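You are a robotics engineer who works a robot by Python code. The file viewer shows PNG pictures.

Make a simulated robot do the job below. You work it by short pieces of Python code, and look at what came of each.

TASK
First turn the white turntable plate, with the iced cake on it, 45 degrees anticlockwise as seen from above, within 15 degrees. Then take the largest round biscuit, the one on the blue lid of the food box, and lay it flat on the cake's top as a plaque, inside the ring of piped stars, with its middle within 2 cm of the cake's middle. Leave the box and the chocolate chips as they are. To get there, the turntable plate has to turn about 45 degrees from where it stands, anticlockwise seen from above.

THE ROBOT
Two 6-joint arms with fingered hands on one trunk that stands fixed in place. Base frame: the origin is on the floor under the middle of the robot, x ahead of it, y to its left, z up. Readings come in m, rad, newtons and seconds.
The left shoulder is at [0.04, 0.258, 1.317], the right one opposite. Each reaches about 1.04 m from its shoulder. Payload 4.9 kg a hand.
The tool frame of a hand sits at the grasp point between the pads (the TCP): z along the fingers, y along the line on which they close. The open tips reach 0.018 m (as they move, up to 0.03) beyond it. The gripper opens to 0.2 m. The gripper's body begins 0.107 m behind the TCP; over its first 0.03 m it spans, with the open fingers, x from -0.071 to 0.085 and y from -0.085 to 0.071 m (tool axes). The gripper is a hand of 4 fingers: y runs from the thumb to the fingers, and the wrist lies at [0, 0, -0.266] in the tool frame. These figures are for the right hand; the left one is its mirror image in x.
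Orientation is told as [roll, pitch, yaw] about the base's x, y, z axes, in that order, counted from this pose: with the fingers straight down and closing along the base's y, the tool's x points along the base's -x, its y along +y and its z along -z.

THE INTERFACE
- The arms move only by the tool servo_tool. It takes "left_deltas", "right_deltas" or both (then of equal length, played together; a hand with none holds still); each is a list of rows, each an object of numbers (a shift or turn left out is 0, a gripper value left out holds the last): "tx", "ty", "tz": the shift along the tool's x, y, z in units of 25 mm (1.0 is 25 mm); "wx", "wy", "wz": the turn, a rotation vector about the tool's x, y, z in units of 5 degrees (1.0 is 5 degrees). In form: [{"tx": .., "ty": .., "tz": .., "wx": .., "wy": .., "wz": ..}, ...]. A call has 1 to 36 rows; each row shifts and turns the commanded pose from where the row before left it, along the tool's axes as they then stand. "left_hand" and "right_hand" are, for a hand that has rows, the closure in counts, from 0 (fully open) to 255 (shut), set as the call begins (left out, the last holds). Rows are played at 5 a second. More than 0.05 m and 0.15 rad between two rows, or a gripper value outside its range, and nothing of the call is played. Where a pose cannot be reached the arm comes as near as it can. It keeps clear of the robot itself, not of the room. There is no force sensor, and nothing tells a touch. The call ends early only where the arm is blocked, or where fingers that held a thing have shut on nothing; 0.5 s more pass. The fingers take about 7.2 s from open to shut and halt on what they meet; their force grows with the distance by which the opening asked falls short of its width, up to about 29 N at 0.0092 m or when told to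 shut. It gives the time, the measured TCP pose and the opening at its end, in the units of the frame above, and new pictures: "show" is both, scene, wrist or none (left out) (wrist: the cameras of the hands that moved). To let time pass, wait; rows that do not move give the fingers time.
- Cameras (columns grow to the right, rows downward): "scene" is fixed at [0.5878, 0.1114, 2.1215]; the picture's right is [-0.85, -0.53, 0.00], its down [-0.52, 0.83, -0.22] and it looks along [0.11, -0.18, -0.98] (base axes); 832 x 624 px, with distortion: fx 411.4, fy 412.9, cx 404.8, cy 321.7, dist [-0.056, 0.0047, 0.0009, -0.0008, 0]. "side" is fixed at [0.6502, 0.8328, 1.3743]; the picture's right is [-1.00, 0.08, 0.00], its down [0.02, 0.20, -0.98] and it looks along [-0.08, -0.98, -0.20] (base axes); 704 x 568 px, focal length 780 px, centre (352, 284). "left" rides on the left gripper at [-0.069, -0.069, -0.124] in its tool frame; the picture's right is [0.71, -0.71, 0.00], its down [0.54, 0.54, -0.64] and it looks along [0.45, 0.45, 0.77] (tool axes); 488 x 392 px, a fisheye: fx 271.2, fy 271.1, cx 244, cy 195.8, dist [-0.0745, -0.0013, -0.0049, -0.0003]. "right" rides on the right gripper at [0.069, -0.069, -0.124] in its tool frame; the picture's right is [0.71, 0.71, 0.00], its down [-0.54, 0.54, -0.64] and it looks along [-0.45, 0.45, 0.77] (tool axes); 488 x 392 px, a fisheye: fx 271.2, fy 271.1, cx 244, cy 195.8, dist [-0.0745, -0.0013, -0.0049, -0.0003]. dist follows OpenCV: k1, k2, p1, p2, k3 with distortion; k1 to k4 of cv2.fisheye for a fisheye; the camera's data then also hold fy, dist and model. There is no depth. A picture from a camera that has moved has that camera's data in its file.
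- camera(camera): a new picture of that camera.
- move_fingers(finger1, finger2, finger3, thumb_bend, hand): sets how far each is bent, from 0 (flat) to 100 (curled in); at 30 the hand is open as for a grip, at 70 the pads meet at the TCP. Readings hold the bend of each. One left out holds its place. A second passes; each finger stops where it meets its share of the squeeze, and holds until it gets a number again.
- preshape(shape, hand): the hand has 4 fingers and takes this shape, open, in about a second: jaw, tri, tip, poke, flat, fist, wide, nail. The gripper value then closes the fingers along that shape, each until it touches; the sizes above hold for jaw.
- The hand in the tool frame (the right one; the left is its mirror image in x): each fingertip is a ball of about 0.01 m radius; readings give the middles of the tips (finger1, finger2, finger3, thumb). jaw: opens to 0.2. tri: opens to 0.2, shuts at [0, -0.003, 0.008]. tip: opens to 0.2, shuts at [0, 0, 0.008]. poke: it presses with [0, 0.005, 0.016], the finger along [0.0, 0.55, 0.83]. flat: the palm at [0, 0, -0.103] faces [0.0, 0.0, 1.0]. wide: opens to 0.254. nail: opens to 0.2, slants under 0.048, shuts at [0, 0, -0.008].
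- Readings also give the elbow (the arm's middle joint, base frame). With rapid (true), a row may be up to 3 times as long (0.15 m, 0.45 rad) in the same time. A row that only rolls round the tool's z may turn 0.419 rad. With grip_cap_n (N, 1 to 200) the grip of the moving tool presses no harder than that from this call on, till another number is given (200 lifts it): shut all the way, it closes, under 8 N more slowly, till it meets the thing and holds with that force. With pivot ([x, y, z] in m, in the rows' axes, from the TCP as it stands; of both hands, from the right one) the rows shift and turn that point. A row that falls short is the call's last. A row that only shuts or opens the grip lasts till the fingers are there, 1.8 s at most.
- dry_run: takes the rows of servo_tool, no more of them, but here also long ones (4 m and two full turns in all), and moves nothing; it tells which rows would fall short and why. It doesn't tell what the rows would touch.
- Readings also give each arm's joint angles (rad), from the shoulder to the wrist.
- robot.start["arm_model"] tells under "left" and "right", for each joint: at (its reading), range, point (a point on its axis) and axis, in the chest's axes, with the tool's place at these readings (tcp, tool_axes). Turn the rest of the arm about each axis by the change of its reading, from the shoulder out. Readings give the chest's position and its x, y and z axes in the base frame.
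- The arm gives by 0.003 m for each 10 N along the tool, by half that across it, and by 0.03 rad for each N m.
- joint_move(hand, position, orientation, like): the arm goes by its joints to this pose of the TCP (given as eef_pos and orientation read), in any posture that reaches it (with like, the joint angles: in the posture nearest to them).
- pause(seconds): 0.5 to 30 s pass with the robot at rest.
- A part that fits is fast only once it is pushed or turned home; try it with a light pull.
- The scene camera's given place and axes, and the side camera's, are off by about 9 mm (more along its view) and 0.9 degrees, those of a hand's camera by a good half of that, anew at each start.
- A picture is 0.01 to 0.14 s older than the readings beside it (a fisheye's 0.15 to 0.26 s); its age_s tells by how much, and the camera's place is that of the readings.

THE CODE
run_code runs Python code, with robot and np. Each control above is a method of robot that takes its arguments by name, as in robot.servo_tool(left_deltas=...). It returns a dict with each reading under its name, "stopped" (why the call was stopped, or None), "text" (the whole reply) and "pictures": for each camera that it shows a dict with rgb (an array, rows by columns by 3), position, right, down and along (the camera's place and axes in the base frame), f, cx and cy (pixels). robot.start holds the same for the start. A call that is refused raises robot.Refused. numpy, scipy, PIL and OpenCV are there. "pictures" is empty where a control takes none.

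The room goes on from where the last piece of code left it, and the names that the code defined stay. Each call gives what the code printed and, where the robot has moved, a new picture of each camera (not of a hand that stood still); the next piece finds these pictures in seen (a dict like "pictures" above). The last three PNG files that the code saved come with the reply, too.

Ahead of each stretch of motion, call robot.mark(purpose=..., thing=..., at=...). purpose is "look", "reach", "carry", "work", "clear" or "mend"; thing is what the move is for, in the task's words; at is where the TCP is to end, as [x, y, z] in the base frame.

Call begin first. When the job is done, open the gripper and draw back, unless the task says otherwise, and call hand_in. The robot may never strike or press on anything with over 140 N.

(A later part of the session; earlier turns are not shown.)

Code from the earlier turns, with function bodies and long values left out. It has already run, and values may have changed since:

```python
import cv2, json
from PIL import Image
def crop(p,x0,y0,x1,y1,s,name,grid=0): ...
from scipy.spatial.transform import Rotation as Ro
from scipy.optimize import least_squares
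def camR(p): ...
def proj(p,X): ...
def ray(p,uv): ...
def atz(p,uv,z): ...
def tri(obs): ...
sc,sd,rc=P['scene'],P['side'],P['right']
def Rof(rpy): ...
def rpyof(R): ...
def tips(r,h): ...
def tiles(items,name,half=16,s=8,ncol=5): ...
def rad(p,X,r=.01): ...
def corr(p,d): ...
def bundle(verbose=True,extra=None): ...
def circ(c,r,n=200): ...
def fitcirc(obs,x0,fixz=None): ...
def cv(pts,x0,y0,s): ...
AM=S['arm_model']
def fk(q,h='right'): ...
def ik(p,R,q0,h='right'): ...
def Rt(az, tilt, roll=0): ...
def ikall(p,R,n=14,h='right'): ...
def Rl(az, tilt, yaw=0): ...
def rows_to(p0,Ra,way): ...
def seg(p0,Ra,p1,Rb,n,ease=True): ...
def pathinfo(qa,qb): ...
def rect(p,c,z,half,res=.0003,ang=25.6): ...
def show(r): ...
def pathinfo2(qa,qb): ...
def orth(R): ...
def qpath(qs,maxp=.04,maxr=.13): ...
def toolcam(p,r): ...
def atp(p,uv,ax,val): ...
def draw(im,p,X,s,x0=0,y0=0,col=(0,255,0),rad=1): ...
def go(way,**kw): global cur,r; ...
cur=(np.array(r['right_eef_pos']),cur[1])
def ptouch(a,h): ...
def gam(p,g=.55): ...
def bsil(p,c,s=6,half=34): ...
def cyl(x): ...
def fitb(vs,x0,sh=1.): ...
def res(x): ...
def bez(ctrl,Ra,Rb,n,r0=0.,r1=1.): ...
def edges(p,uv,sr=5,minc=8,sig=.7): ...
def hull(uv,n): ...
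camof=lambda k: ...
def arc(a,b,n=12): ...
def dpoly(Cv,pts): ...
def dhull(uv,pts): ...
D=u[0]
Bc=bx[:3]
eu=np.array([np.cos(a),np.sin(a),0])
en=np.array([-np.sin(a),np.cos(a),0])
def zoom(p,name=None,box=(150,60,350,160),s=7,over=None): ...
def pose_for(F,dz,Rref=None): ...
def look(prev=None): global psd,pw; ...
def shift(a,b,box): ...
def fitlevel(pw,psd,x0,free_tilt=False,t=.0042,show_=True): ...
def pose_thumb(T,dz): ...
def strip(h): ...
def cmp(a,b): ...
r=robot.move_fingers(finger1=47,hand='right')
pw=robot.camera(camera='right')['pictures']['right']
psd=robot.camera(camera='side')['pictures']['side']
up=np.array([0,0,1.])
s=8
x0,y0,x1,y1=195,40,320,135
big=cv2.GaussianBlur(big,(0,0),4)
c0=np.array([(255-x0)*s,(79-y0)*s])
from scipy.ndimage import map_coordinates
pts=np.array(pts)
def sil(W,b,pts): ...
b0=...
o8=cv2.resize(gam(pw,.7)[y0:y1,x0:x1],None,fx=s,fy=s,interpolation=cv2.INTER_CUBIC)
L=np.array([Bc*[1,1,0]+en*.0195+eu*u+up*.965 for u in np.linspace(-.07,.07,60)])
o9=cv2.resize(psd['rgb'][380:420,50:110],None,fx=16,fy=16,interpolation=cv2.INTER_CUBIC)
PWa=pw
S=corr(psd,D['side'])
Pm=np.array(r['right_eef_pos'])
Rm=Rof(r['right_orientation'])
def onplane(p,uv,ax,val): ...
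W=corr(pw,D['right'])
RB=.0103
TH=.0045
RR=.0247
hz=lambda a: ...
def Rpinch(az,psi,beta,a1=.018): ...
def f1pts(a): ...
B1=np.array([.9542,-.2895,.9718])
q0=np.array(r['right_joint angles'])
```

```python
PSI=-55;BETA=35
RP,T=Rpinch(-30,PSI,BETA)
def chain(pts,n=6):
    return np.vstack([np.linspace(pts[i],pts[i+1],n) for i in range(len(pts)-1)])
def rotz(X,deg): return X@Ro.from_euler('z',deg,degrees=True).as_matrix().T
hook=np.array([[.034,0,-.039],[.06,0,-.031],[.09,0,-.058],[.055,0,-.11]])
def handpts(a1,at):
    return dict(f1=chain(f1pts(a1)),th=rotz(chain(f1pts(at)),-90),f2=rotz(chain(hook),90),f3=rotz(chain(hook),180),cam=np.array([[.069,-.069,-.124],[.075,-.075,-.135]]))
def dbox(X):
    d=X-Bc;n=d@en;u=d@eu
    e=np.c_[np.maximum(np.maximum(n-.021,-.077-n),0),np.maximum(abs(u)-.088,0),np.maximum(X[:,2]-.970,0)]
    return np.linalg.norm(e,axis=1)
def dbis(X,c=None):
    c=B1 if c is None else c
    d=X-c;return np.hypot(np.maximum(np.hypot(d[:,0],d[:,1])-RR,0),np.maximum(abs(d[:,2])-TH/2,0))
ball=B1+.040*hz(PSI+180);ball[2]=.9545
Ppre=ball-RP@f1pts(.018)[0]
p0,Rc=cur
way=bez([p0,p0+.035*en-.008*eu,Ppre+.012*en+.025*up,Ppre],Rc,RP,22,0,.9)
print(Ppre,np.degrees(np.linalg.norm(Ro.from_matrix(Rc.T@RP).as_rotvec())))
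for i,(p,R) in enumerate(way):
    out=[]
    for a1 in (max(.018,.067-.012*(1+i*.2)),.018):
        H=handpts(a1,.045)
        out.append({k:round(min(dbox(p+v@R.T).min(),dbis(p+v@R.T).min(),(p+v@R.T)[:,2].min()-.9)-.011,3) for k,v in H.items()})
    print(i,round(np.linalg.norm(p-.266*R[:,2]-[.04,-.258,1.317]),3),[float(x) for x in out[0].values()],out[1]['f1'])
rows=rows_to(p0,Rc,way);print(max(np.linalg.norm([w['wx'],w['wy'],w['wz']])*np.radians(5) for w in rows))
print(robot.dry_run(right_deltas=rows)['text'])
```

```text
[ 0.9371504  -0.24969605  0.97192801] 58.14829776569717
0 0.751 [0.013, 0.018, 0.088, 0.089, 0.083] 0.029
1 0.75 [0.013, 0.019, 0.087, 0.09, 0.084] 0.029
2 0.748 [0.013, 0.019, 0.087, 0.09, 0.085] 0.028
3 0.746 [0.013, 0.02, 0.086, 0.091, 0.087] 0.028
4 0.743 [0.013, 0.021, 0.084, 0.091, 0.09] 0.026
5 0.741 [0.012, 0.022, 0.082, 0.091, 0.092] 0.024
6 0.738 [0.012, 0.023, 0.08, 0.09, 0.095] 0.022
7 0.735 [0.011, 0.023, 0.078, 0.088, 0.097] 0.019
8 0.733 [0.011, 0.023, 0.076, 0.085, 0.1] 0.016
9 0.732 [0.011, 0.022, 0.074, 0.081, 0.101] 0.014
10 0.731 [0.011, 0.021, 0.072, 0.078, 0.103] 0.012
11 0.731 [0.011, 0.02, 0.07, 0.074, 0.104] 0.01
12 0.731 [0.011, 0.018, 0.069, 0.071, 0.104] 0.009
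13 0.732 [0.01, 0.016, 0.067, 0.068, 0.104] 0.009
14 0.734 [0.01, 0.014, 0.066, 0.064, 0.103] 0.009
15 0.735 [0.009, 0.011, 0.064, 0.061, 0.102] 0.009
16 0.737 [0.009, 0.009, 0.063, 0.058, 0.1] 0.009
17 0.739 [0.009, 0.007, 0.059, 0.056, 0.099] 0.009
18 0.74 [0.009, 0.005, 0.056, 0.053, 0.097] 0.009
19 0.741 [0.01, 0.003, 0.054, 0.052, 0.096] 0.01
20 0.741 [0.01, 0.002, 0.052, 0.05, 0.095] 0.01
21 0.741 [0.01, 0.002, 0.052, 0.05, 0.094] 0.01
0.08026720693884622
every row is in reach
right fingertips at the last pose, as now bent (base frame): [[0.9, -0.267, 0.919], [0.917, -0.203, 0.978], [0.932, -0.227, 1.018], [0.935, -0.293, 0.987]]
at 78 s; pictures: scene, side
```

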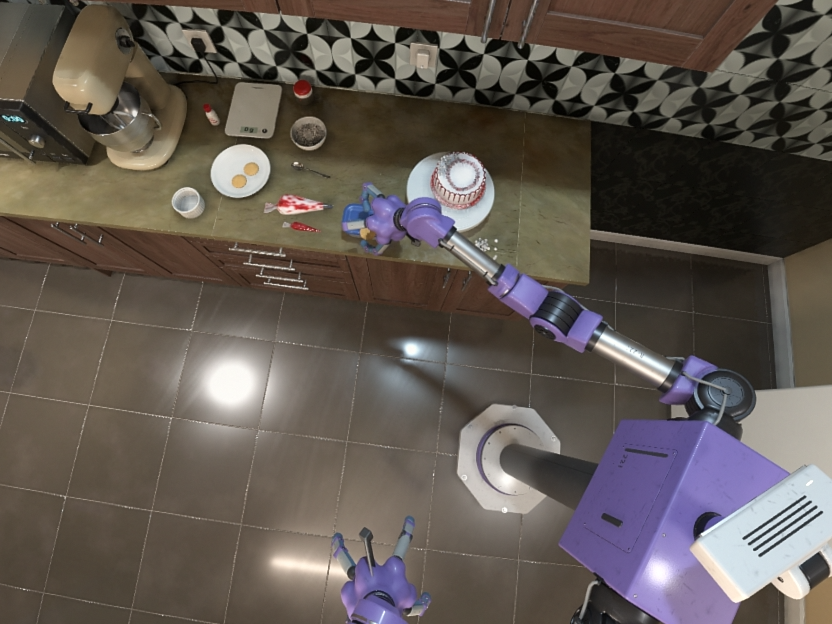

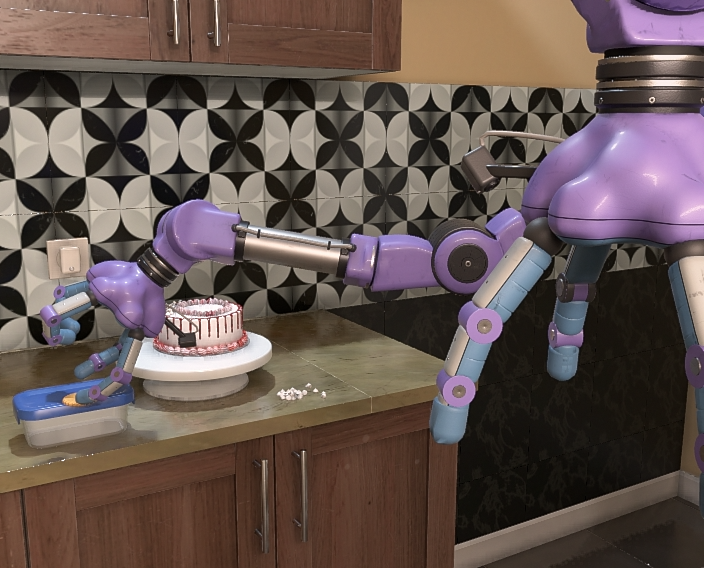

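```python
ball=B1+.040*hz(PSI+180);ball[2]=.956
Ppre=ball-RP@f1pts(.018)[0]
way=bez([p0,p0+.035*en-.008*eu,Ppre+.012*en+.025*up,Ppre],Rc,RP,18,0,.9)
robot.mark(purpose='reach',thing='largest round biscuit',at=[float(x) for x in Ppre+.02*hz(PSI)])
r=robot.move_fingers(finger1=66.8,thumb_bend=52,hand='right');show(r)
go(way);show(r);look()
print(cur[0],rpyof(cur[1]));print(tips(r,'right').round(4))
Image.fromarray(cv2.resize(gam(pw,.7)[40:240,130:350],None,fx=5,fy=5,interpolation=cv2.INTER_CUBIC)).save('a.png')
```

```text
None 79.2 [0.974, -0.289, 1.0296] [0.614, -0.55, -0.829] w 0.0551 [55.0, 75.0, 75.0, 52.0] 
 [[0.0422, 0.0006, 0.0125], [0.0007, 0.0348, -0.0387], [-0.0337, 0.0004, -0.0395], [0.0005, -0.0552, 0.0077]] [1.103, 0.072, 0.0, 0.639, 0.478, -1.119, -0.709]
None 83.2 [0.9374, -0.2504, 0.9734] [-0.672, -0.82, 0.308] w 0.0439 [66.0, 75.0, 75.0, 52.0] 
 [[0.0195, -0.0004, 0.0081], [0.0007, 0.0348, -0.0387], [-0.0337, 0.0004, -0.0395], [0.0005, -0.0552, 0.0077]] [0.902, -0.175, 0.0, 0.745, -0.545, -1.045, -0.932]
[ 0.9371504  -0.24969605  0.97342801] [-0.66956349 -0.81844175  0.3021698 ]
[[ 0.9306 -0.2582  0.955 ]
 [ 0.9154 -0.2035  0.9788]
 [ 0.9304 -0.2265  1.019 ]
 [ 0.9319 -0.3025  0.9924]]
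at 83 s; pictures: scene, right, side, c.png, a.png
```

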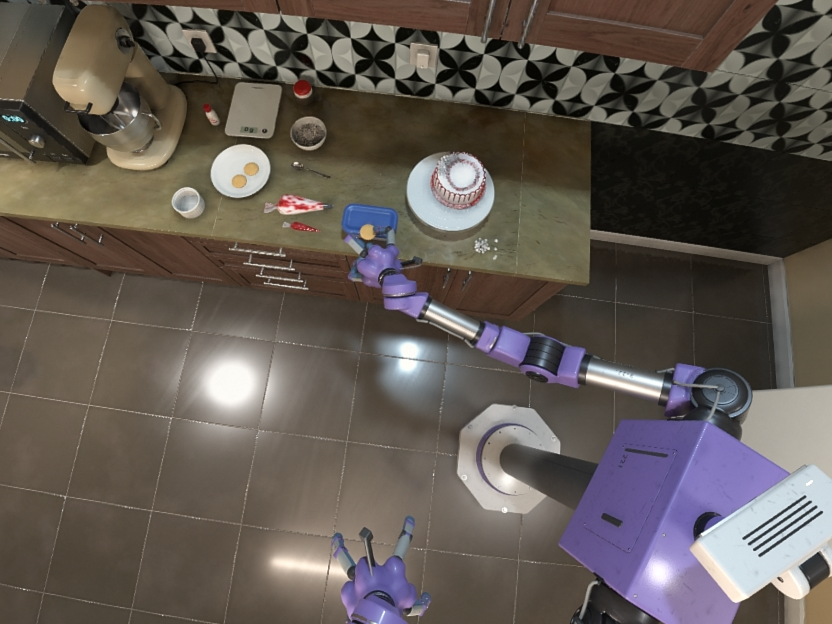

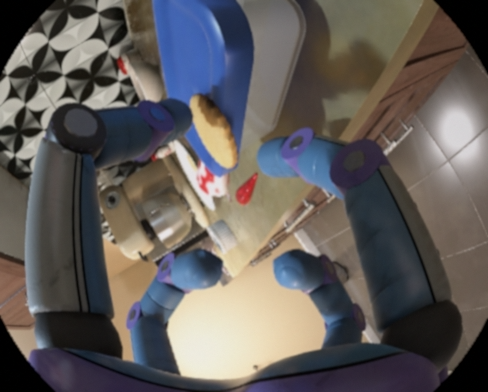

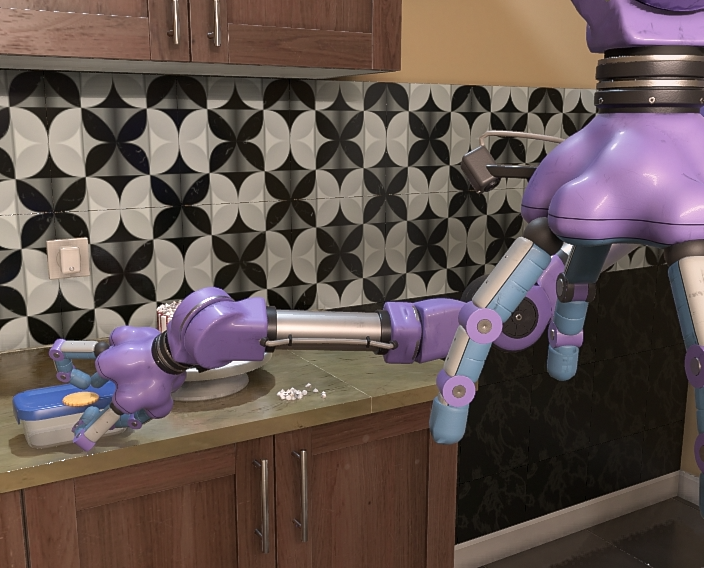

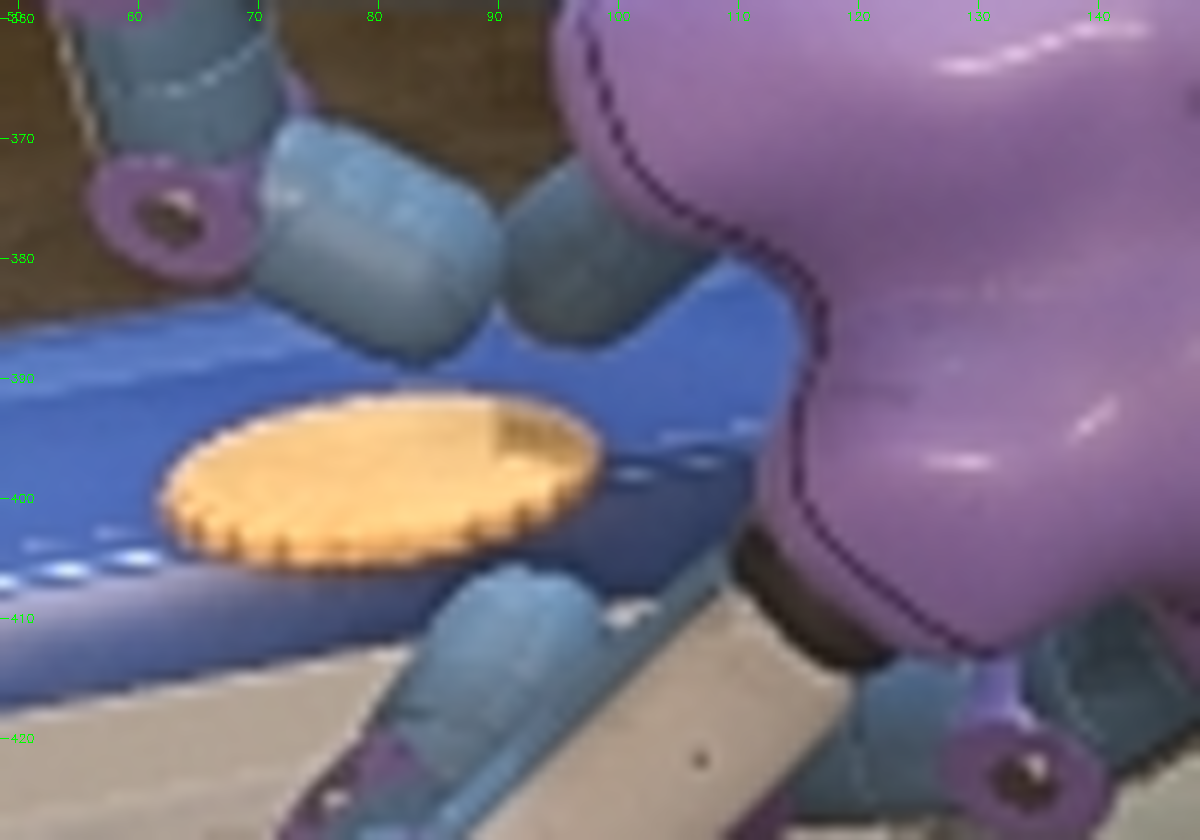

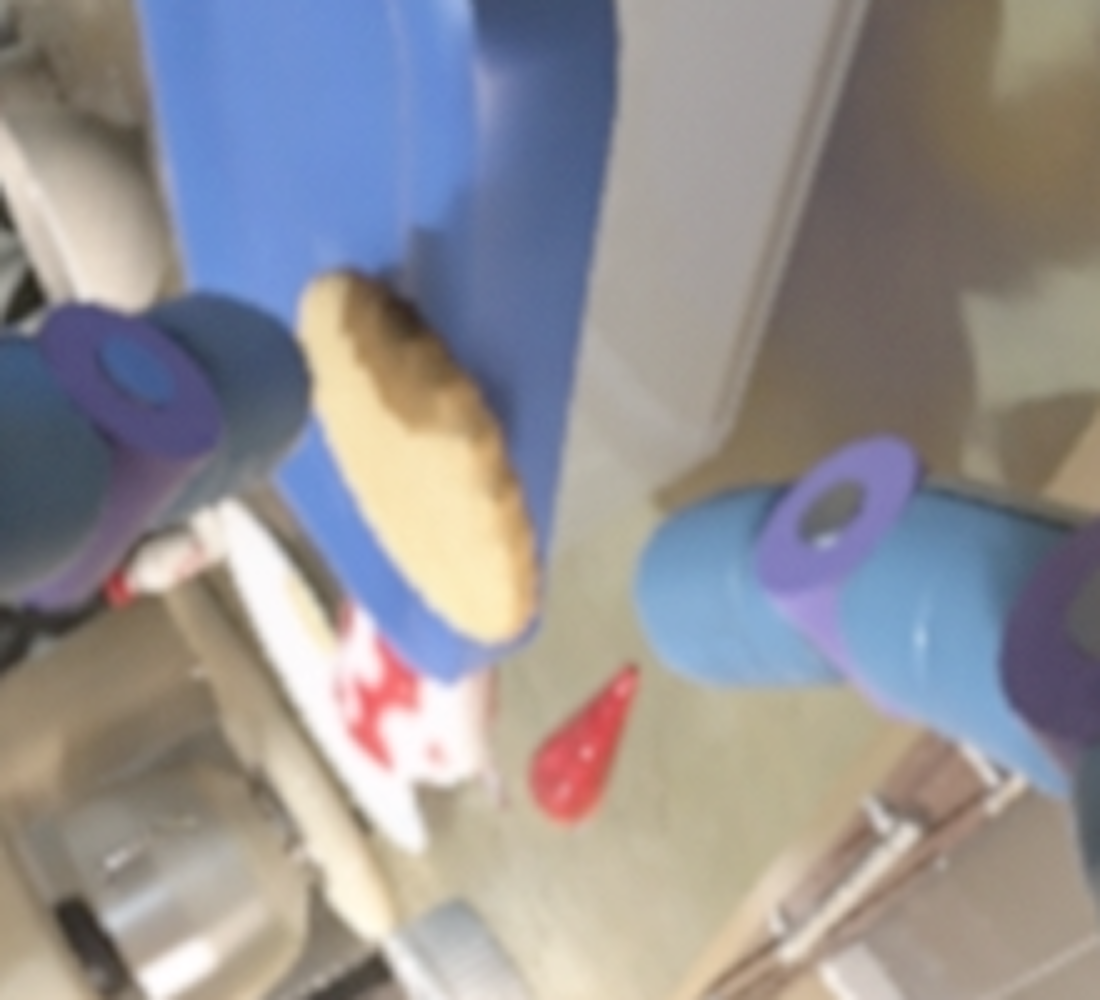

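```python
def upright(p,c,f=1800,w=1000,h=760,over=None,g=.7):
    W=corr(p,D['right']);a=np.array(c)-W['position'];a/=np.linalg.norm(a);ri=np.cross(a,up);ri/=np.linalg.norm(ri);dn=np.cross(a,ri)
    u,v=np.meshgrid((np.arange(w)-w/2)/f,(np.arange(h)-h/2)/f)
    X=W['position']+a+u[...,None]*ri+v[...,None]*dn
    uv=proj(W,X.reshape(-1,3)).reshape(h,w,2).astype(np.float32)
    im=cv2.remap(gam(p,g),uv[...,0],uv[...,1],cv2.INTER_CUBIC)
    Vv=dict(position=W['position'],right=ri,down=dn,along=a,f=f,cx=w/2,cy=h/2)
    for X in (over or []): draw(im,Vv,X,1)
    return im
def ballsil(p,c,rad=RB):
    a=c-p['position'];a/=np.linalg.norm(a);e1=np.cross(a,up);e1/=np.linalg.norm(e1);e2=np.cross(a,e1);t=np.linspace(0,2*np.pi,40)
    return c+rad*(np.cos(t)[:,None]*e1+np.sin(t)[:,None]*e2)
W=corr(pw,D['right']);S=corr(psd,D['side']);tp=tips(r,'right')
bb=np.r_[B1,0,0,RR,TH]
L=np.array([Bc*[1,1,0]+en*.0195+eu*u+up*z for u in np.linspace(-.07,.07,60) for z in (.953,)])
Image.fromarray(upright(pw,B1+.01*en,over=[cyl(bb),ballsil(W,tp[0]),ballsil(W,tp[3]),L])).save('a.png')
o9=cv2.resize(psd['rgb'][370:430,50:120],None,fx=14,fy=14,interpolation=cv2.INTER_CUBIC)
for X in [cyl(bb),ballsil(S,tp[0]),ballsil(S,tp[3])]: draw(o9,S,X,14,50,370)
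Image.fromarray(o9).save('b.png')
```

```text
at 83 s; pictures: a.png, b.png
```

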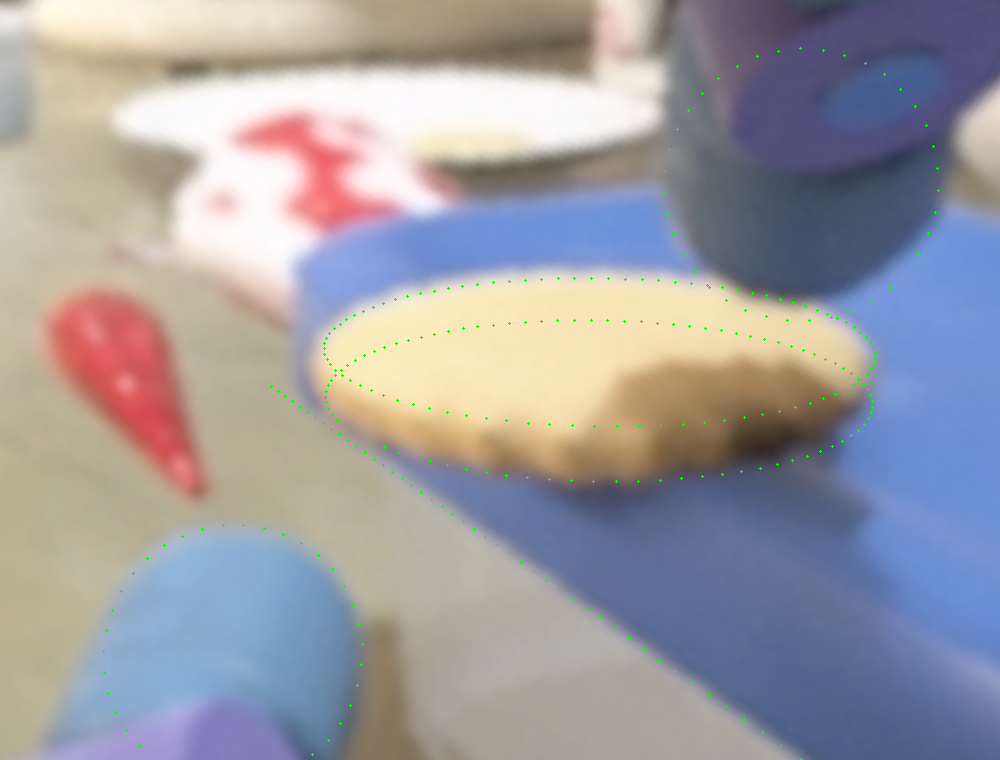

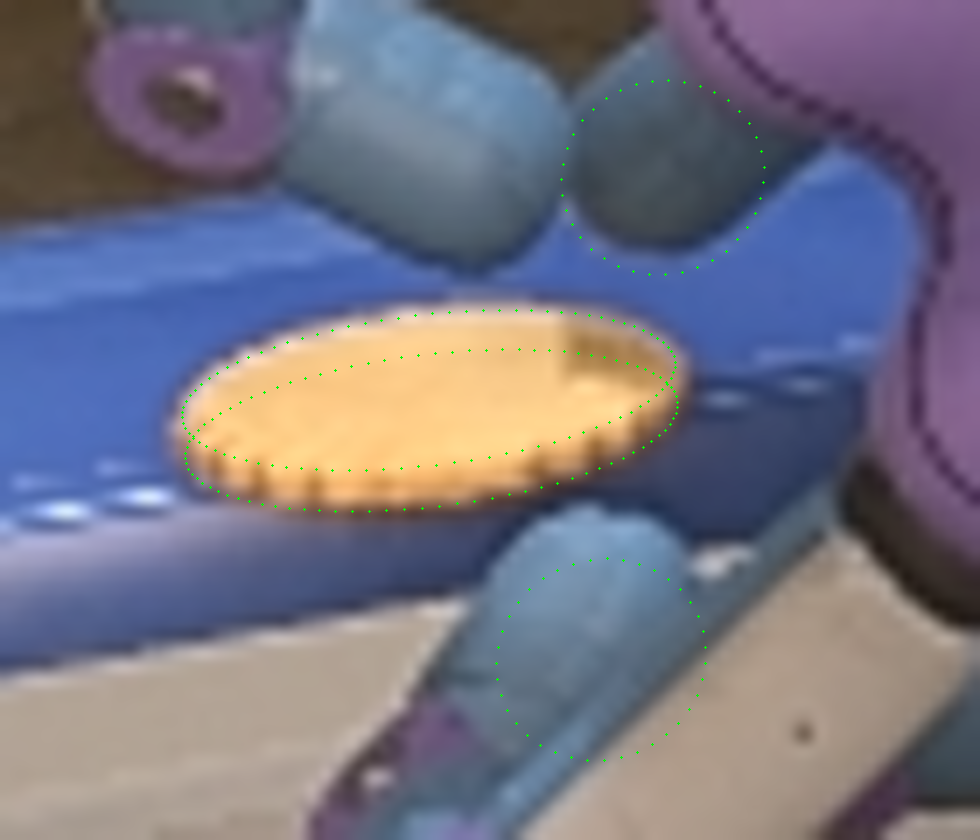

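```python
o9=cv2.resize(psd['rgb'][330:460,35:175],None,fx=9,fy=9,interpolation=cv2.INTER_CUBIC)
for X in [cyl(bb)]+[ballsil(S,t) for t in tp]: draw(o9,S,X,9,35,330)
Pm=np.array(r['right_eef_pos']);Rm=Rof(r['right_orientation'])
draw(o9,S,Pm+f1pts(.0195)@Rm.T,9,35,330,(255,0,0),4)
draw(o9,S,Pm+rotz(hook,90)@Rm.T,9,35,330,(255,255,0),4)
draw(o9,S,Pm+rotz(hook,180)@Rm.T,9,35,330,(0,255,255),4)
Image.fromarray(o9).save('b.png')
```

```text
at 83 s; pictures: b.png
```

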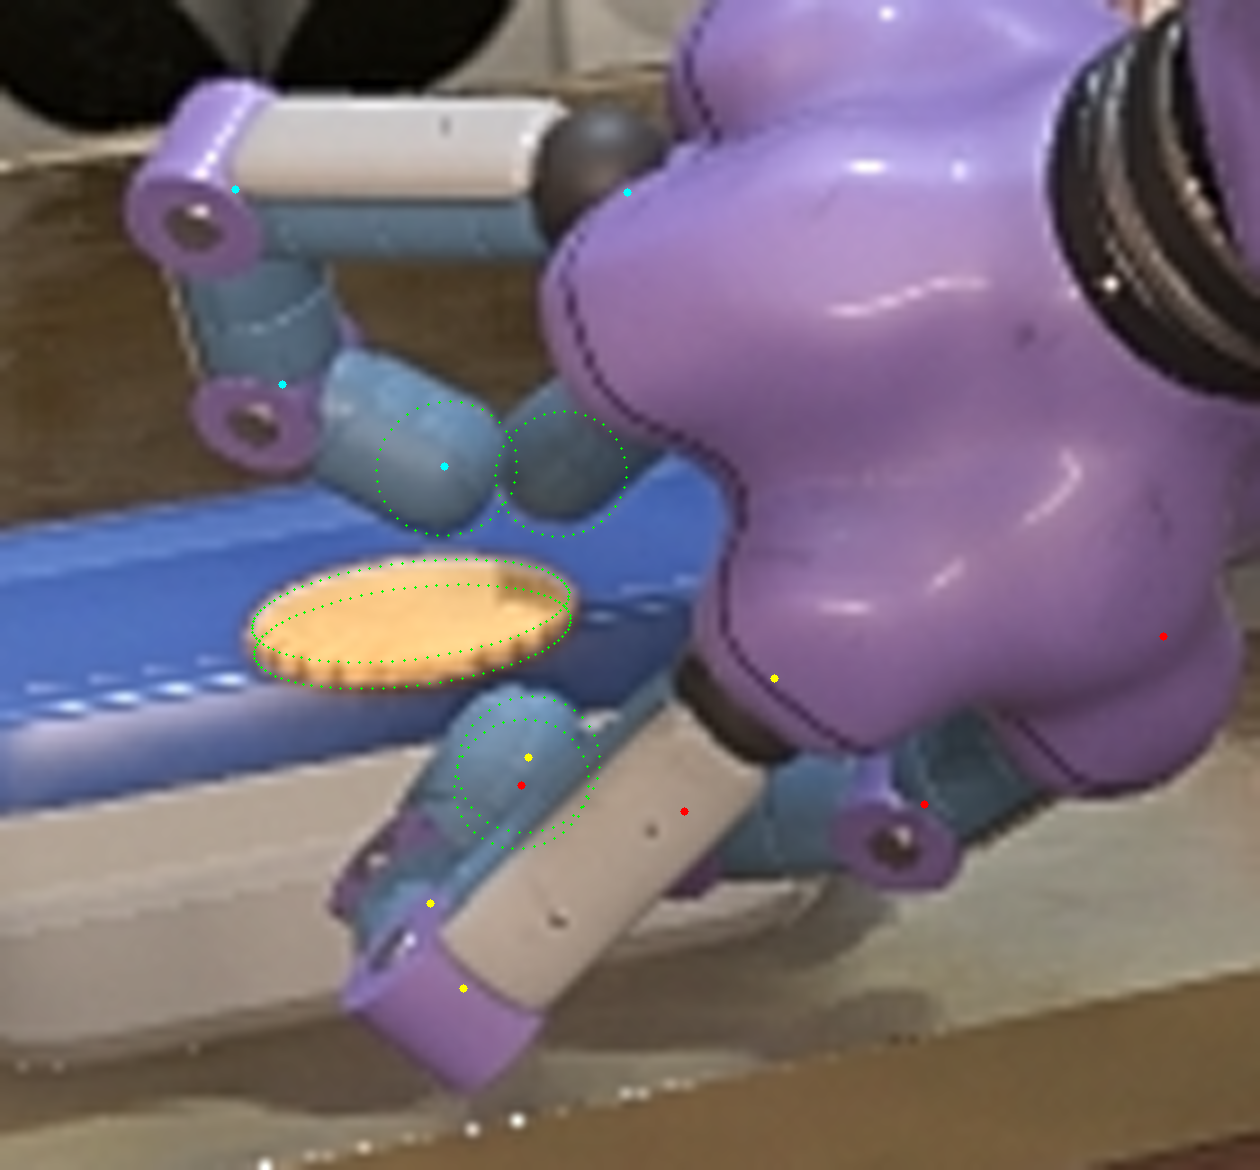

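```python
def skirt(p,rows,xr):
    W=corr(p,D['right']);im=cv2.GaussianBlur(p['rgb'].astype(float),(0,0),.7);bl=(im[...,2]-im[...,0])/(im.sum(2)+1);out=[]
    for y in rows:
        v=bl[y,xr[0]:xr[1]];g=-np.gradient(v);i=g[1:-1].argmax()+1;x=xr[0]+i+.5*(g[i-1]-g[i+1])/(g[i-1]-2*g[i]+g[i+1])
        d=ray(W,(x,y));out.append((round(x,1),y,[round(float((atz(W,(x,y),z)-Bc)@en),4) for z in (.950,.953,.956)],round(float((atz(W,(x,y),.953)-Bc)@eu),3)))
    return out
for o in skirt(pw,range(60,150,15),(225,265)): print(o)
for o in skirt(PWa,range(15,56,8),(235,285)): print(o)
```

```text
(np.float64(252.2), 60, [0.0156, 0.0191, 0.0226], -0.049)
(np.float64(250.0), 75, [0.0155, 0.019, 0.0226], -0.039)
(np.float64(247.8), 90, [0.0154, 0.019, 0.0225], -0.027)
(np.float64(245.3), 105, [0.0151, 0.0186, 0.0222], -0.014)
(np.float64(243.0), 120, [0.0148, 0.0184, 0.022], 0.001)
(np.float64(241.0), 135, [0.0148, 0.0184, 0.0219], 0.018)
(np.float64(243.8), 15, [0.0176, 0.0186, 0.0197], -0.029)
(np.float64(248.1), 23, [0.0175, 0.0186, 0.0196], -0.022)
(np.float64(252.2), 31, [0.0173, 0.0184, 0.0195], -0.015)
(np.float64(256.4), 39, [0.0173, 0.0184, 0.0195], -0.007)
(np.float64(260.7), 47, [0.0174, 0.0185, 0.0196], 0.001)
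(np.float64(265.7), 55, [0.018, 0.019, 0.0201], 0.01)
at 83 s; pictures: none, as the robot has not moved
```

```python
B1=np.array([.954,-.289,.9719])
uh=hz(PSI+180)
ft=np.array([.019,0,.008])
off=np.array(r['right_eef_pos'])-cur[0];print(off)
ball=B1+.020*uh;ball[2]=.9565
P1=ball-RP@ft-off*.7
go(seg(cur[0],RP,P1,RP,6));show(r)
def view(c=None,bis=None):
    global pw,psd,W,S,tp
    pw=robot.camera(camera='right')['pictures']['right'];psd=robot.camera(camera='side')['pictures']['side']
    W=corr(pw,D['right']);S=corr(psd,D['side']);tp=tips(r,'right')
    c=tp[0]+.01*up+.012*hz(PSI) if c is None else c
    ov=[] if bis is None else [cyl(bis)]
    Image.fromarray(upright(pw,c,over=ov+[ballsil(W,tp[0]),ballsil(W,tp[3])])).save('a.png')
    x,y=proj(S,c)[0].astype(int)-[40,30]
    o9=cv2.resize(psd['rgb'][y:y+60,x:x+80],None,fx=12,fy=12,interpolation=cv2.INTER_CUBIC)
    for X in ov+[ballsil(S,tp[0]),ballsil(S,tp[3])]: draw(o9,S,X,12,x,y)
    Image.fromarray(o9).save('b.png')
    print('tips',tp[[0,3]].round(4),'err',(np.array(r['right_eef_pos'])-cur[0]).round(4))
view(bis=np.r_[B1,0,0,RR,TH]);print((tp[0]-Bc)@en,shift(sd,psd,(5,385,45,430)))
```

```text
[ 0.0002496  -0.00070395 -0.00002801]
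None 84.7 [0.9524, -0.2655, 0.9746] [-0.672, -0.82, 0.308] w 0.0439 [66.0, 75.0, 75.0, 52.0] 
 [[0.0195, -0.0004, 0.0081], [0.0007, 0.0348, -0.0387], [-0.0337, 0.0004, -0.0395], [0.0005, -0.0552, 0.0077]] [0.955, -0.148, 0.0, 0.66, -0.545, -1.004, -0.925]
tips [[ 0.9456 -0.2733  0.9562]
 [ 0.9469 -0.3176  0.9936]] err [ 0.0035 -0.0006 -0.0001]
0.03121414927831605 (0.995, array([-0.07,  0.06], dtype=float32))
at 85 s; pictures: scene, right, side, a.png, b.png
```

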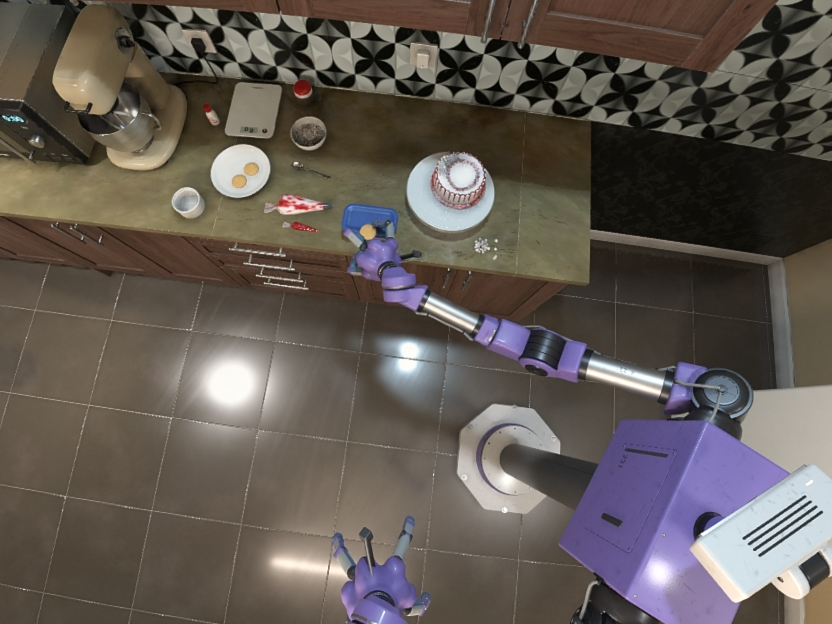

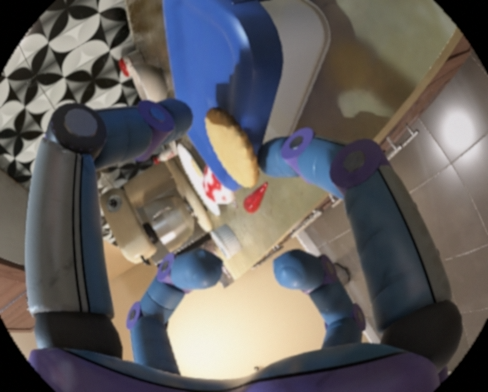

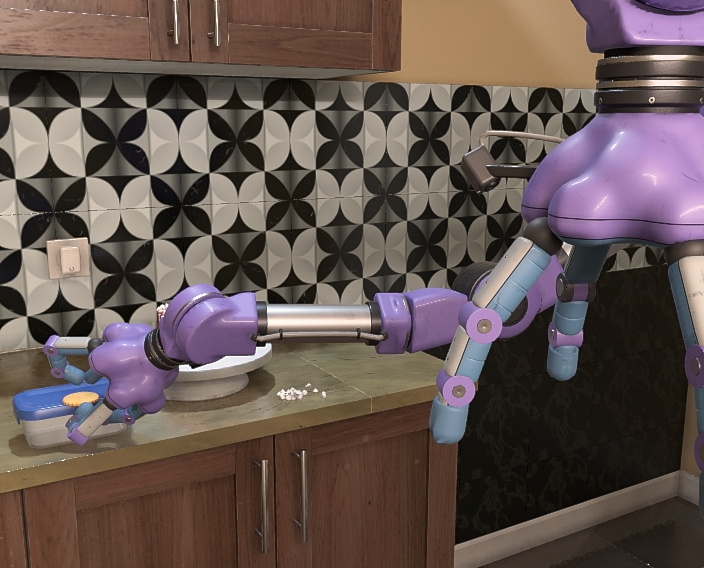

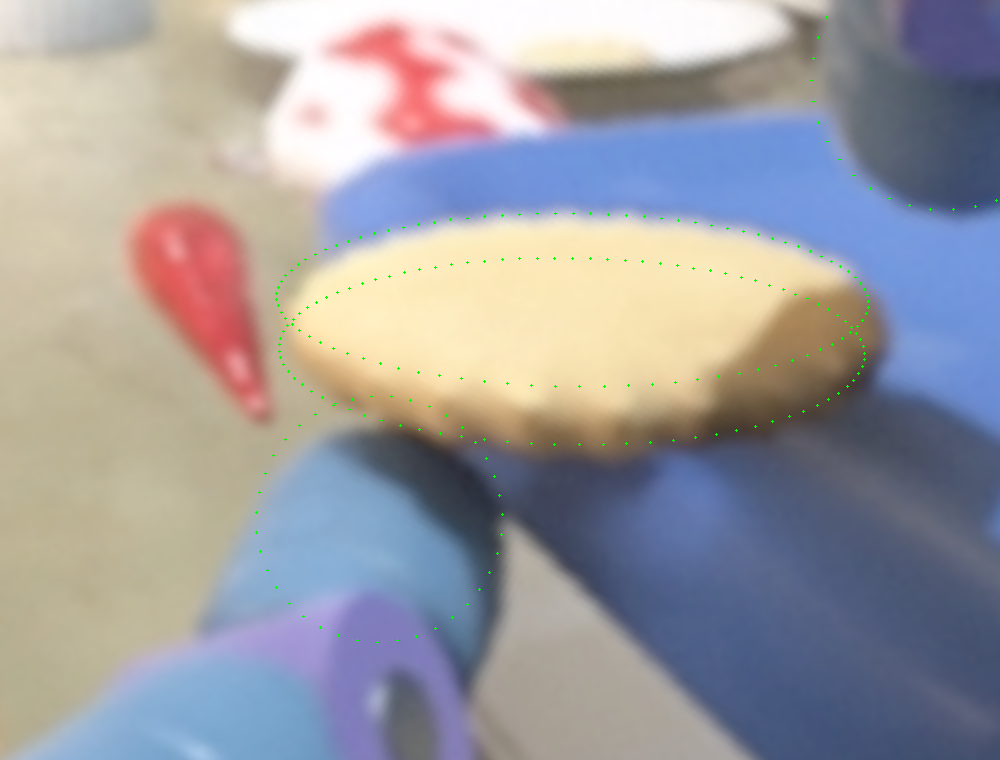

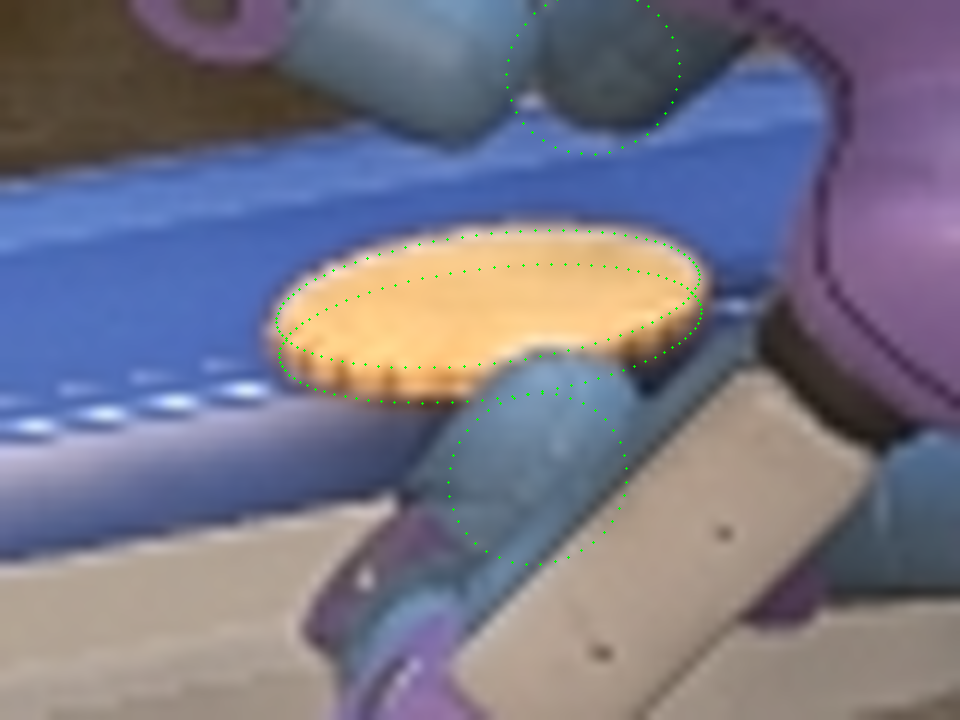

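```python
def ballpath(th,s0=.0195):
    # (offset uphill from B1, z) of the ball's centre for a tilt th
    th1=np.radians(15);piv=np.array([-.0095,.9696]);s=s0-RB*th
    d=np.array([np.cos(th),np.sin(th)]);nn=np.array([np.sin(th),-np.cos(th)])
    if th<th1: return piv+(s+.0095)*d+RB*nn
    e=piv-.0152*np.array([np.cos(th1),np.sin(th1)]);return e+(s+RR)*d+RB*nn
pts2=np.array([[.0195,.9565]]+[ballpath(t) for t in np.radians(np.linspace(0,35,30))])
d=np.r_[0,np.cumsum(np.linalg.norm(np.diff(pts2,axis=0),axis=1))];n=10
k=(.5-.5*np.cos(np.pi*np.arange(1,n+1)/n))*d[-1]
way=[(P1+(np.interp(x,d,pts2[:,0])-.0195)*.9*uh+(np.interp(x,d,pts2[:,1])-.9565)*up,RP) for x in k]
print(pts2[[1,10,20,30]])
robot.mark(purpose='reach',thing='largest round biscuit',at=[float(x) for x in way[-1][0]])
go(way);show(r)
def bispose(th,psi,c): 
    rv=np.cross(up,hz(psi))*np.radians(th);return np.r_[c,rv[:2],RR,TH]
th=np.radians(35);cc=B1*[1,1,0]+uh*(-.0242+RR*np.cos(th)-TH/2*np.sin(th))+up*(.9657+RR*np.sin(th)+TH/2*np.cos(th))
view(bis=bispose(35,PSI,cc));print((tp[0]-Bc)@en,shift(sd,psd,(5,385,45,430)))
```

```text
[[0.0195     0.9593    ]
 [0.01900374 0.96458148]
 [0.01674159 0.97179511]
 [0.01277825 0.97897187]]
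None 86.8 [0.9536, -0.2709, 0.9968] [-0.672, -0.822, 0.306] w 0.0439 [66.0, 75.0, 75.0, 52.0] 
 [[0.0195, -0.0004, 0.0081], [0.0007, 0.0348, -0.0387], [-0.0337, 0.0004, -0.0395], [0.0005, -0.0552, 0.0077]] [0.962, -0.143, 0.0, 0.702, -0.497, -1.044, -0.963]
tips [[ 0.9468 -0.2787  0.9784]
 [ 0.9479 -0.323   1.0157]] err [ 0.0012 -0.0011 -0.0003]
0.025839601790948578 (0.996, array([-0.06,  0.04], dtype=float32))
at 87 s; pictures: scene, right, side, a.png, b.png
```

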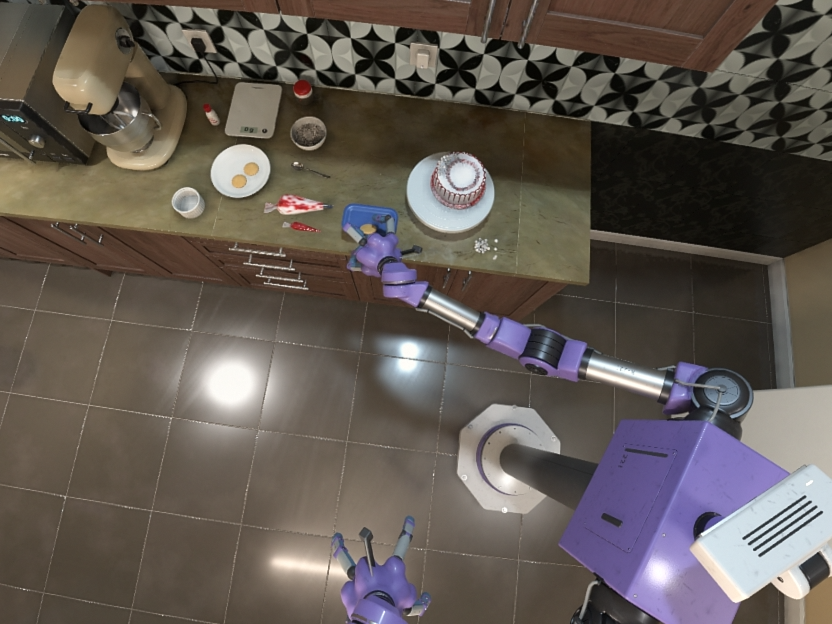

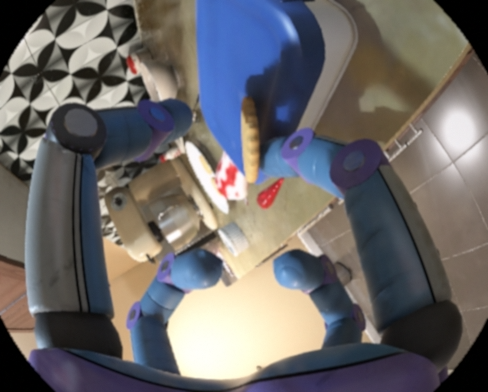

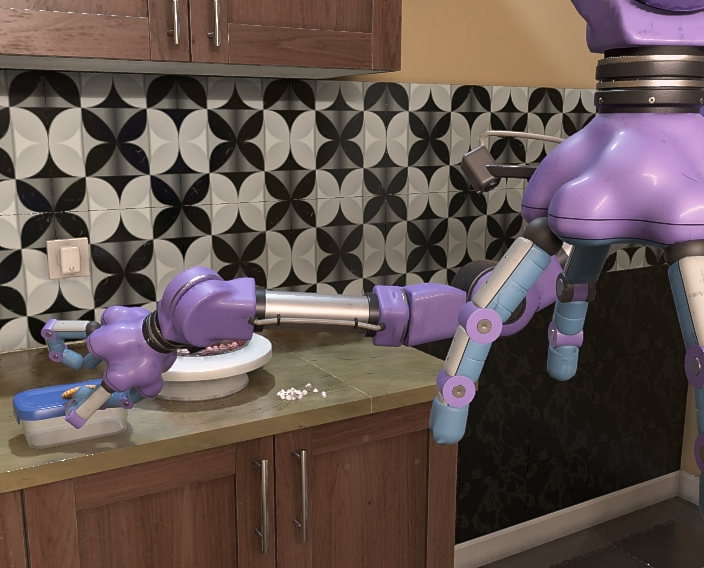

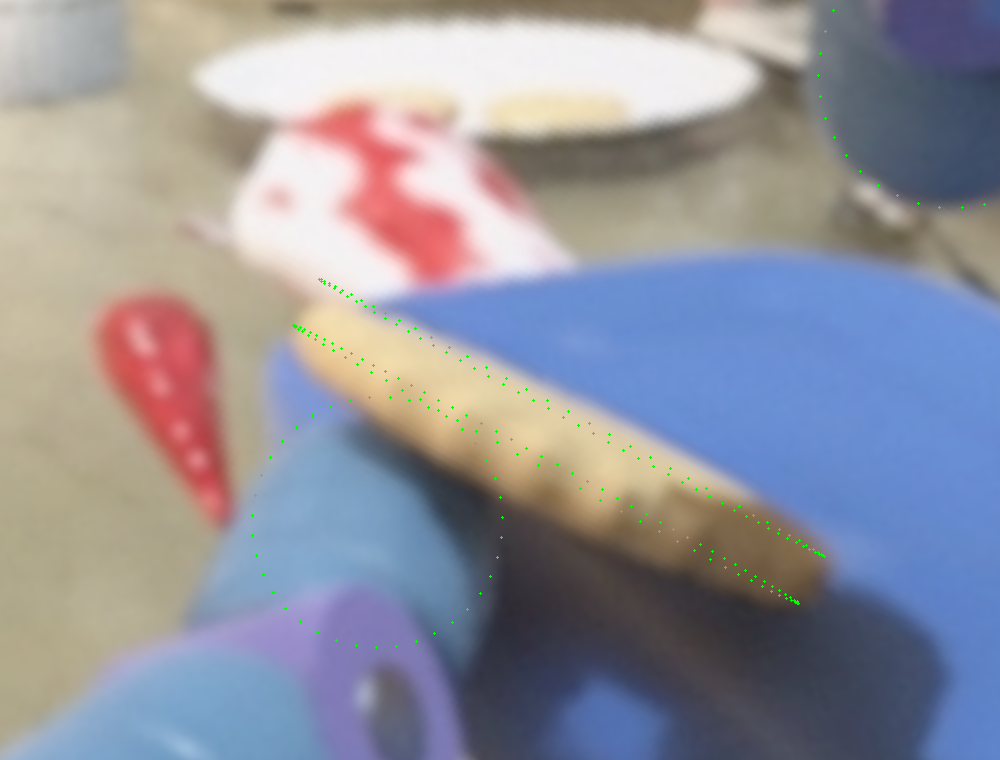

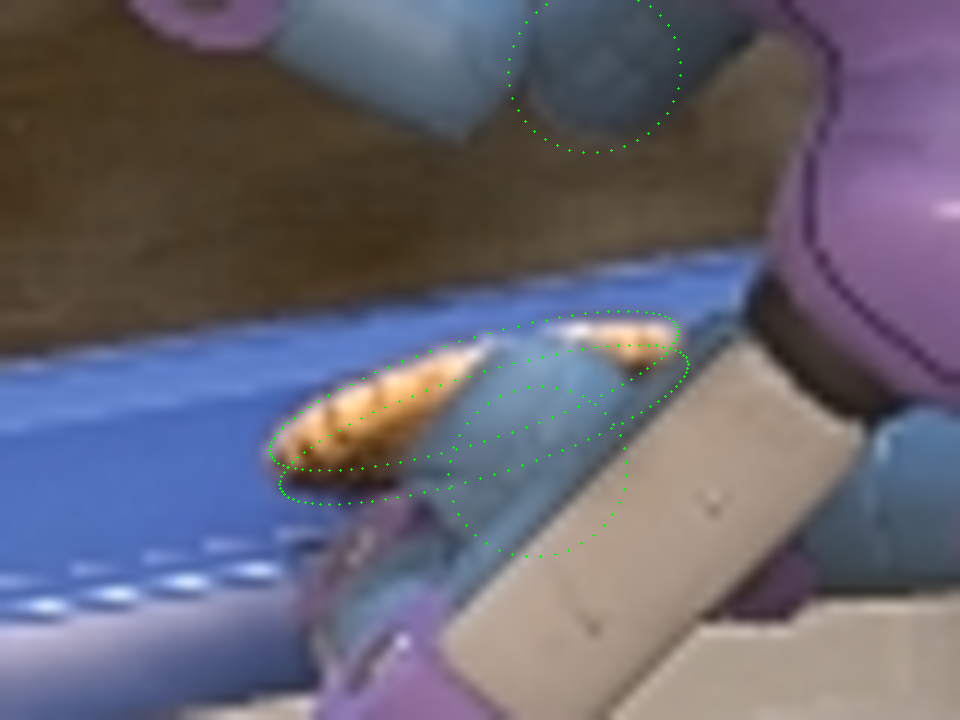

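```python
go([(cur[0]+.0005*up,RP)],grip_cap_n=6)
r=robot.move_fingers(finger1=67.3,thumb_bend=69.5,hand='right');show(r)
hist=[robot.camera(camera='right')['pictures']['right']]
for i in range(8):
    old=np.array(r['right_fingertips'])
    r=robot.pause(seconds=.8);print(r['clock'],r['right_bend'],r['right_fingertips'][0],r['right_fingertips'][3],r['right_eef_pos'])
    hist.append(robot.camera(camera='right')['pictures']['right'])
    if np.abs(np.array(r['right_fingertips'])-old).max()<.0012: break
view()
Image.fromarray(np.hstack([cv2.resize(gam(p,.7)[80:210,190:300],None,fx=3,fy=3,interpolation=cv2.INTER_CUBIC) for p in hist[-4:]])).save('c.png')
```

```text
None 88.5 [0.9536, -0.2709, 0.9967] [-0.672, -0.822, 0.306] w 0.0357 [67.0, 75.0, 75.0, 58.0] 
 [[0.0178, 0.0005, 0.0092], [0.0007, 0.0348, -0.0387], [-0.0337, 0.0004, -0.0395], [0.0001, -0.0466, 0.0099]] [0.962, -0.143, 0.0, 0.702, -0.497, -1.044, -0.963]
89.3 [67.0, 75.0, 75.0, 35.0] [0.0178, 0.0005, 0.0092] [0.0001, -0.0437, 0.0141] [0.9536, -0.2709, 0.9967]
90.1 [67.0, 75.0, 75.0, 71.0] [0.0178, 0.0005, 0.0092] [-0.0004, -0.0303, 0.0112] [0.9536, -0.2709, 0.9967]
90.9 [67.0, 75.0, 75.0, 69.0] [0.0178, 0.0005, 0.0092] [-0.0002, -0.0165, 0.0083] [0.9536, -0.2709, 0.9967]
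91.8 [65.0, 75.0, 75.0, 73.0] [0.0205, -0.0003, 0.0103] [0.0, -0.0051, 0.0031] [0.9536, -0.2709, 0.9966]
92.6 [65.0, 75.0, 75.0, 73.0] [0.0205, -0.0003, 0.0103] [0.0002, -0.0041, 0.0031] [0.9536, -0.2709, 0.9966]
tips [[ 0.9478 -0.2797  0.9762]
 [ 0.9549 -0.2759  0.9965]] err [ 0.0012 -0.0011 -0.001 ]
at 93 s; pictures: scene, right, side, a.png, b.png, c.png
```

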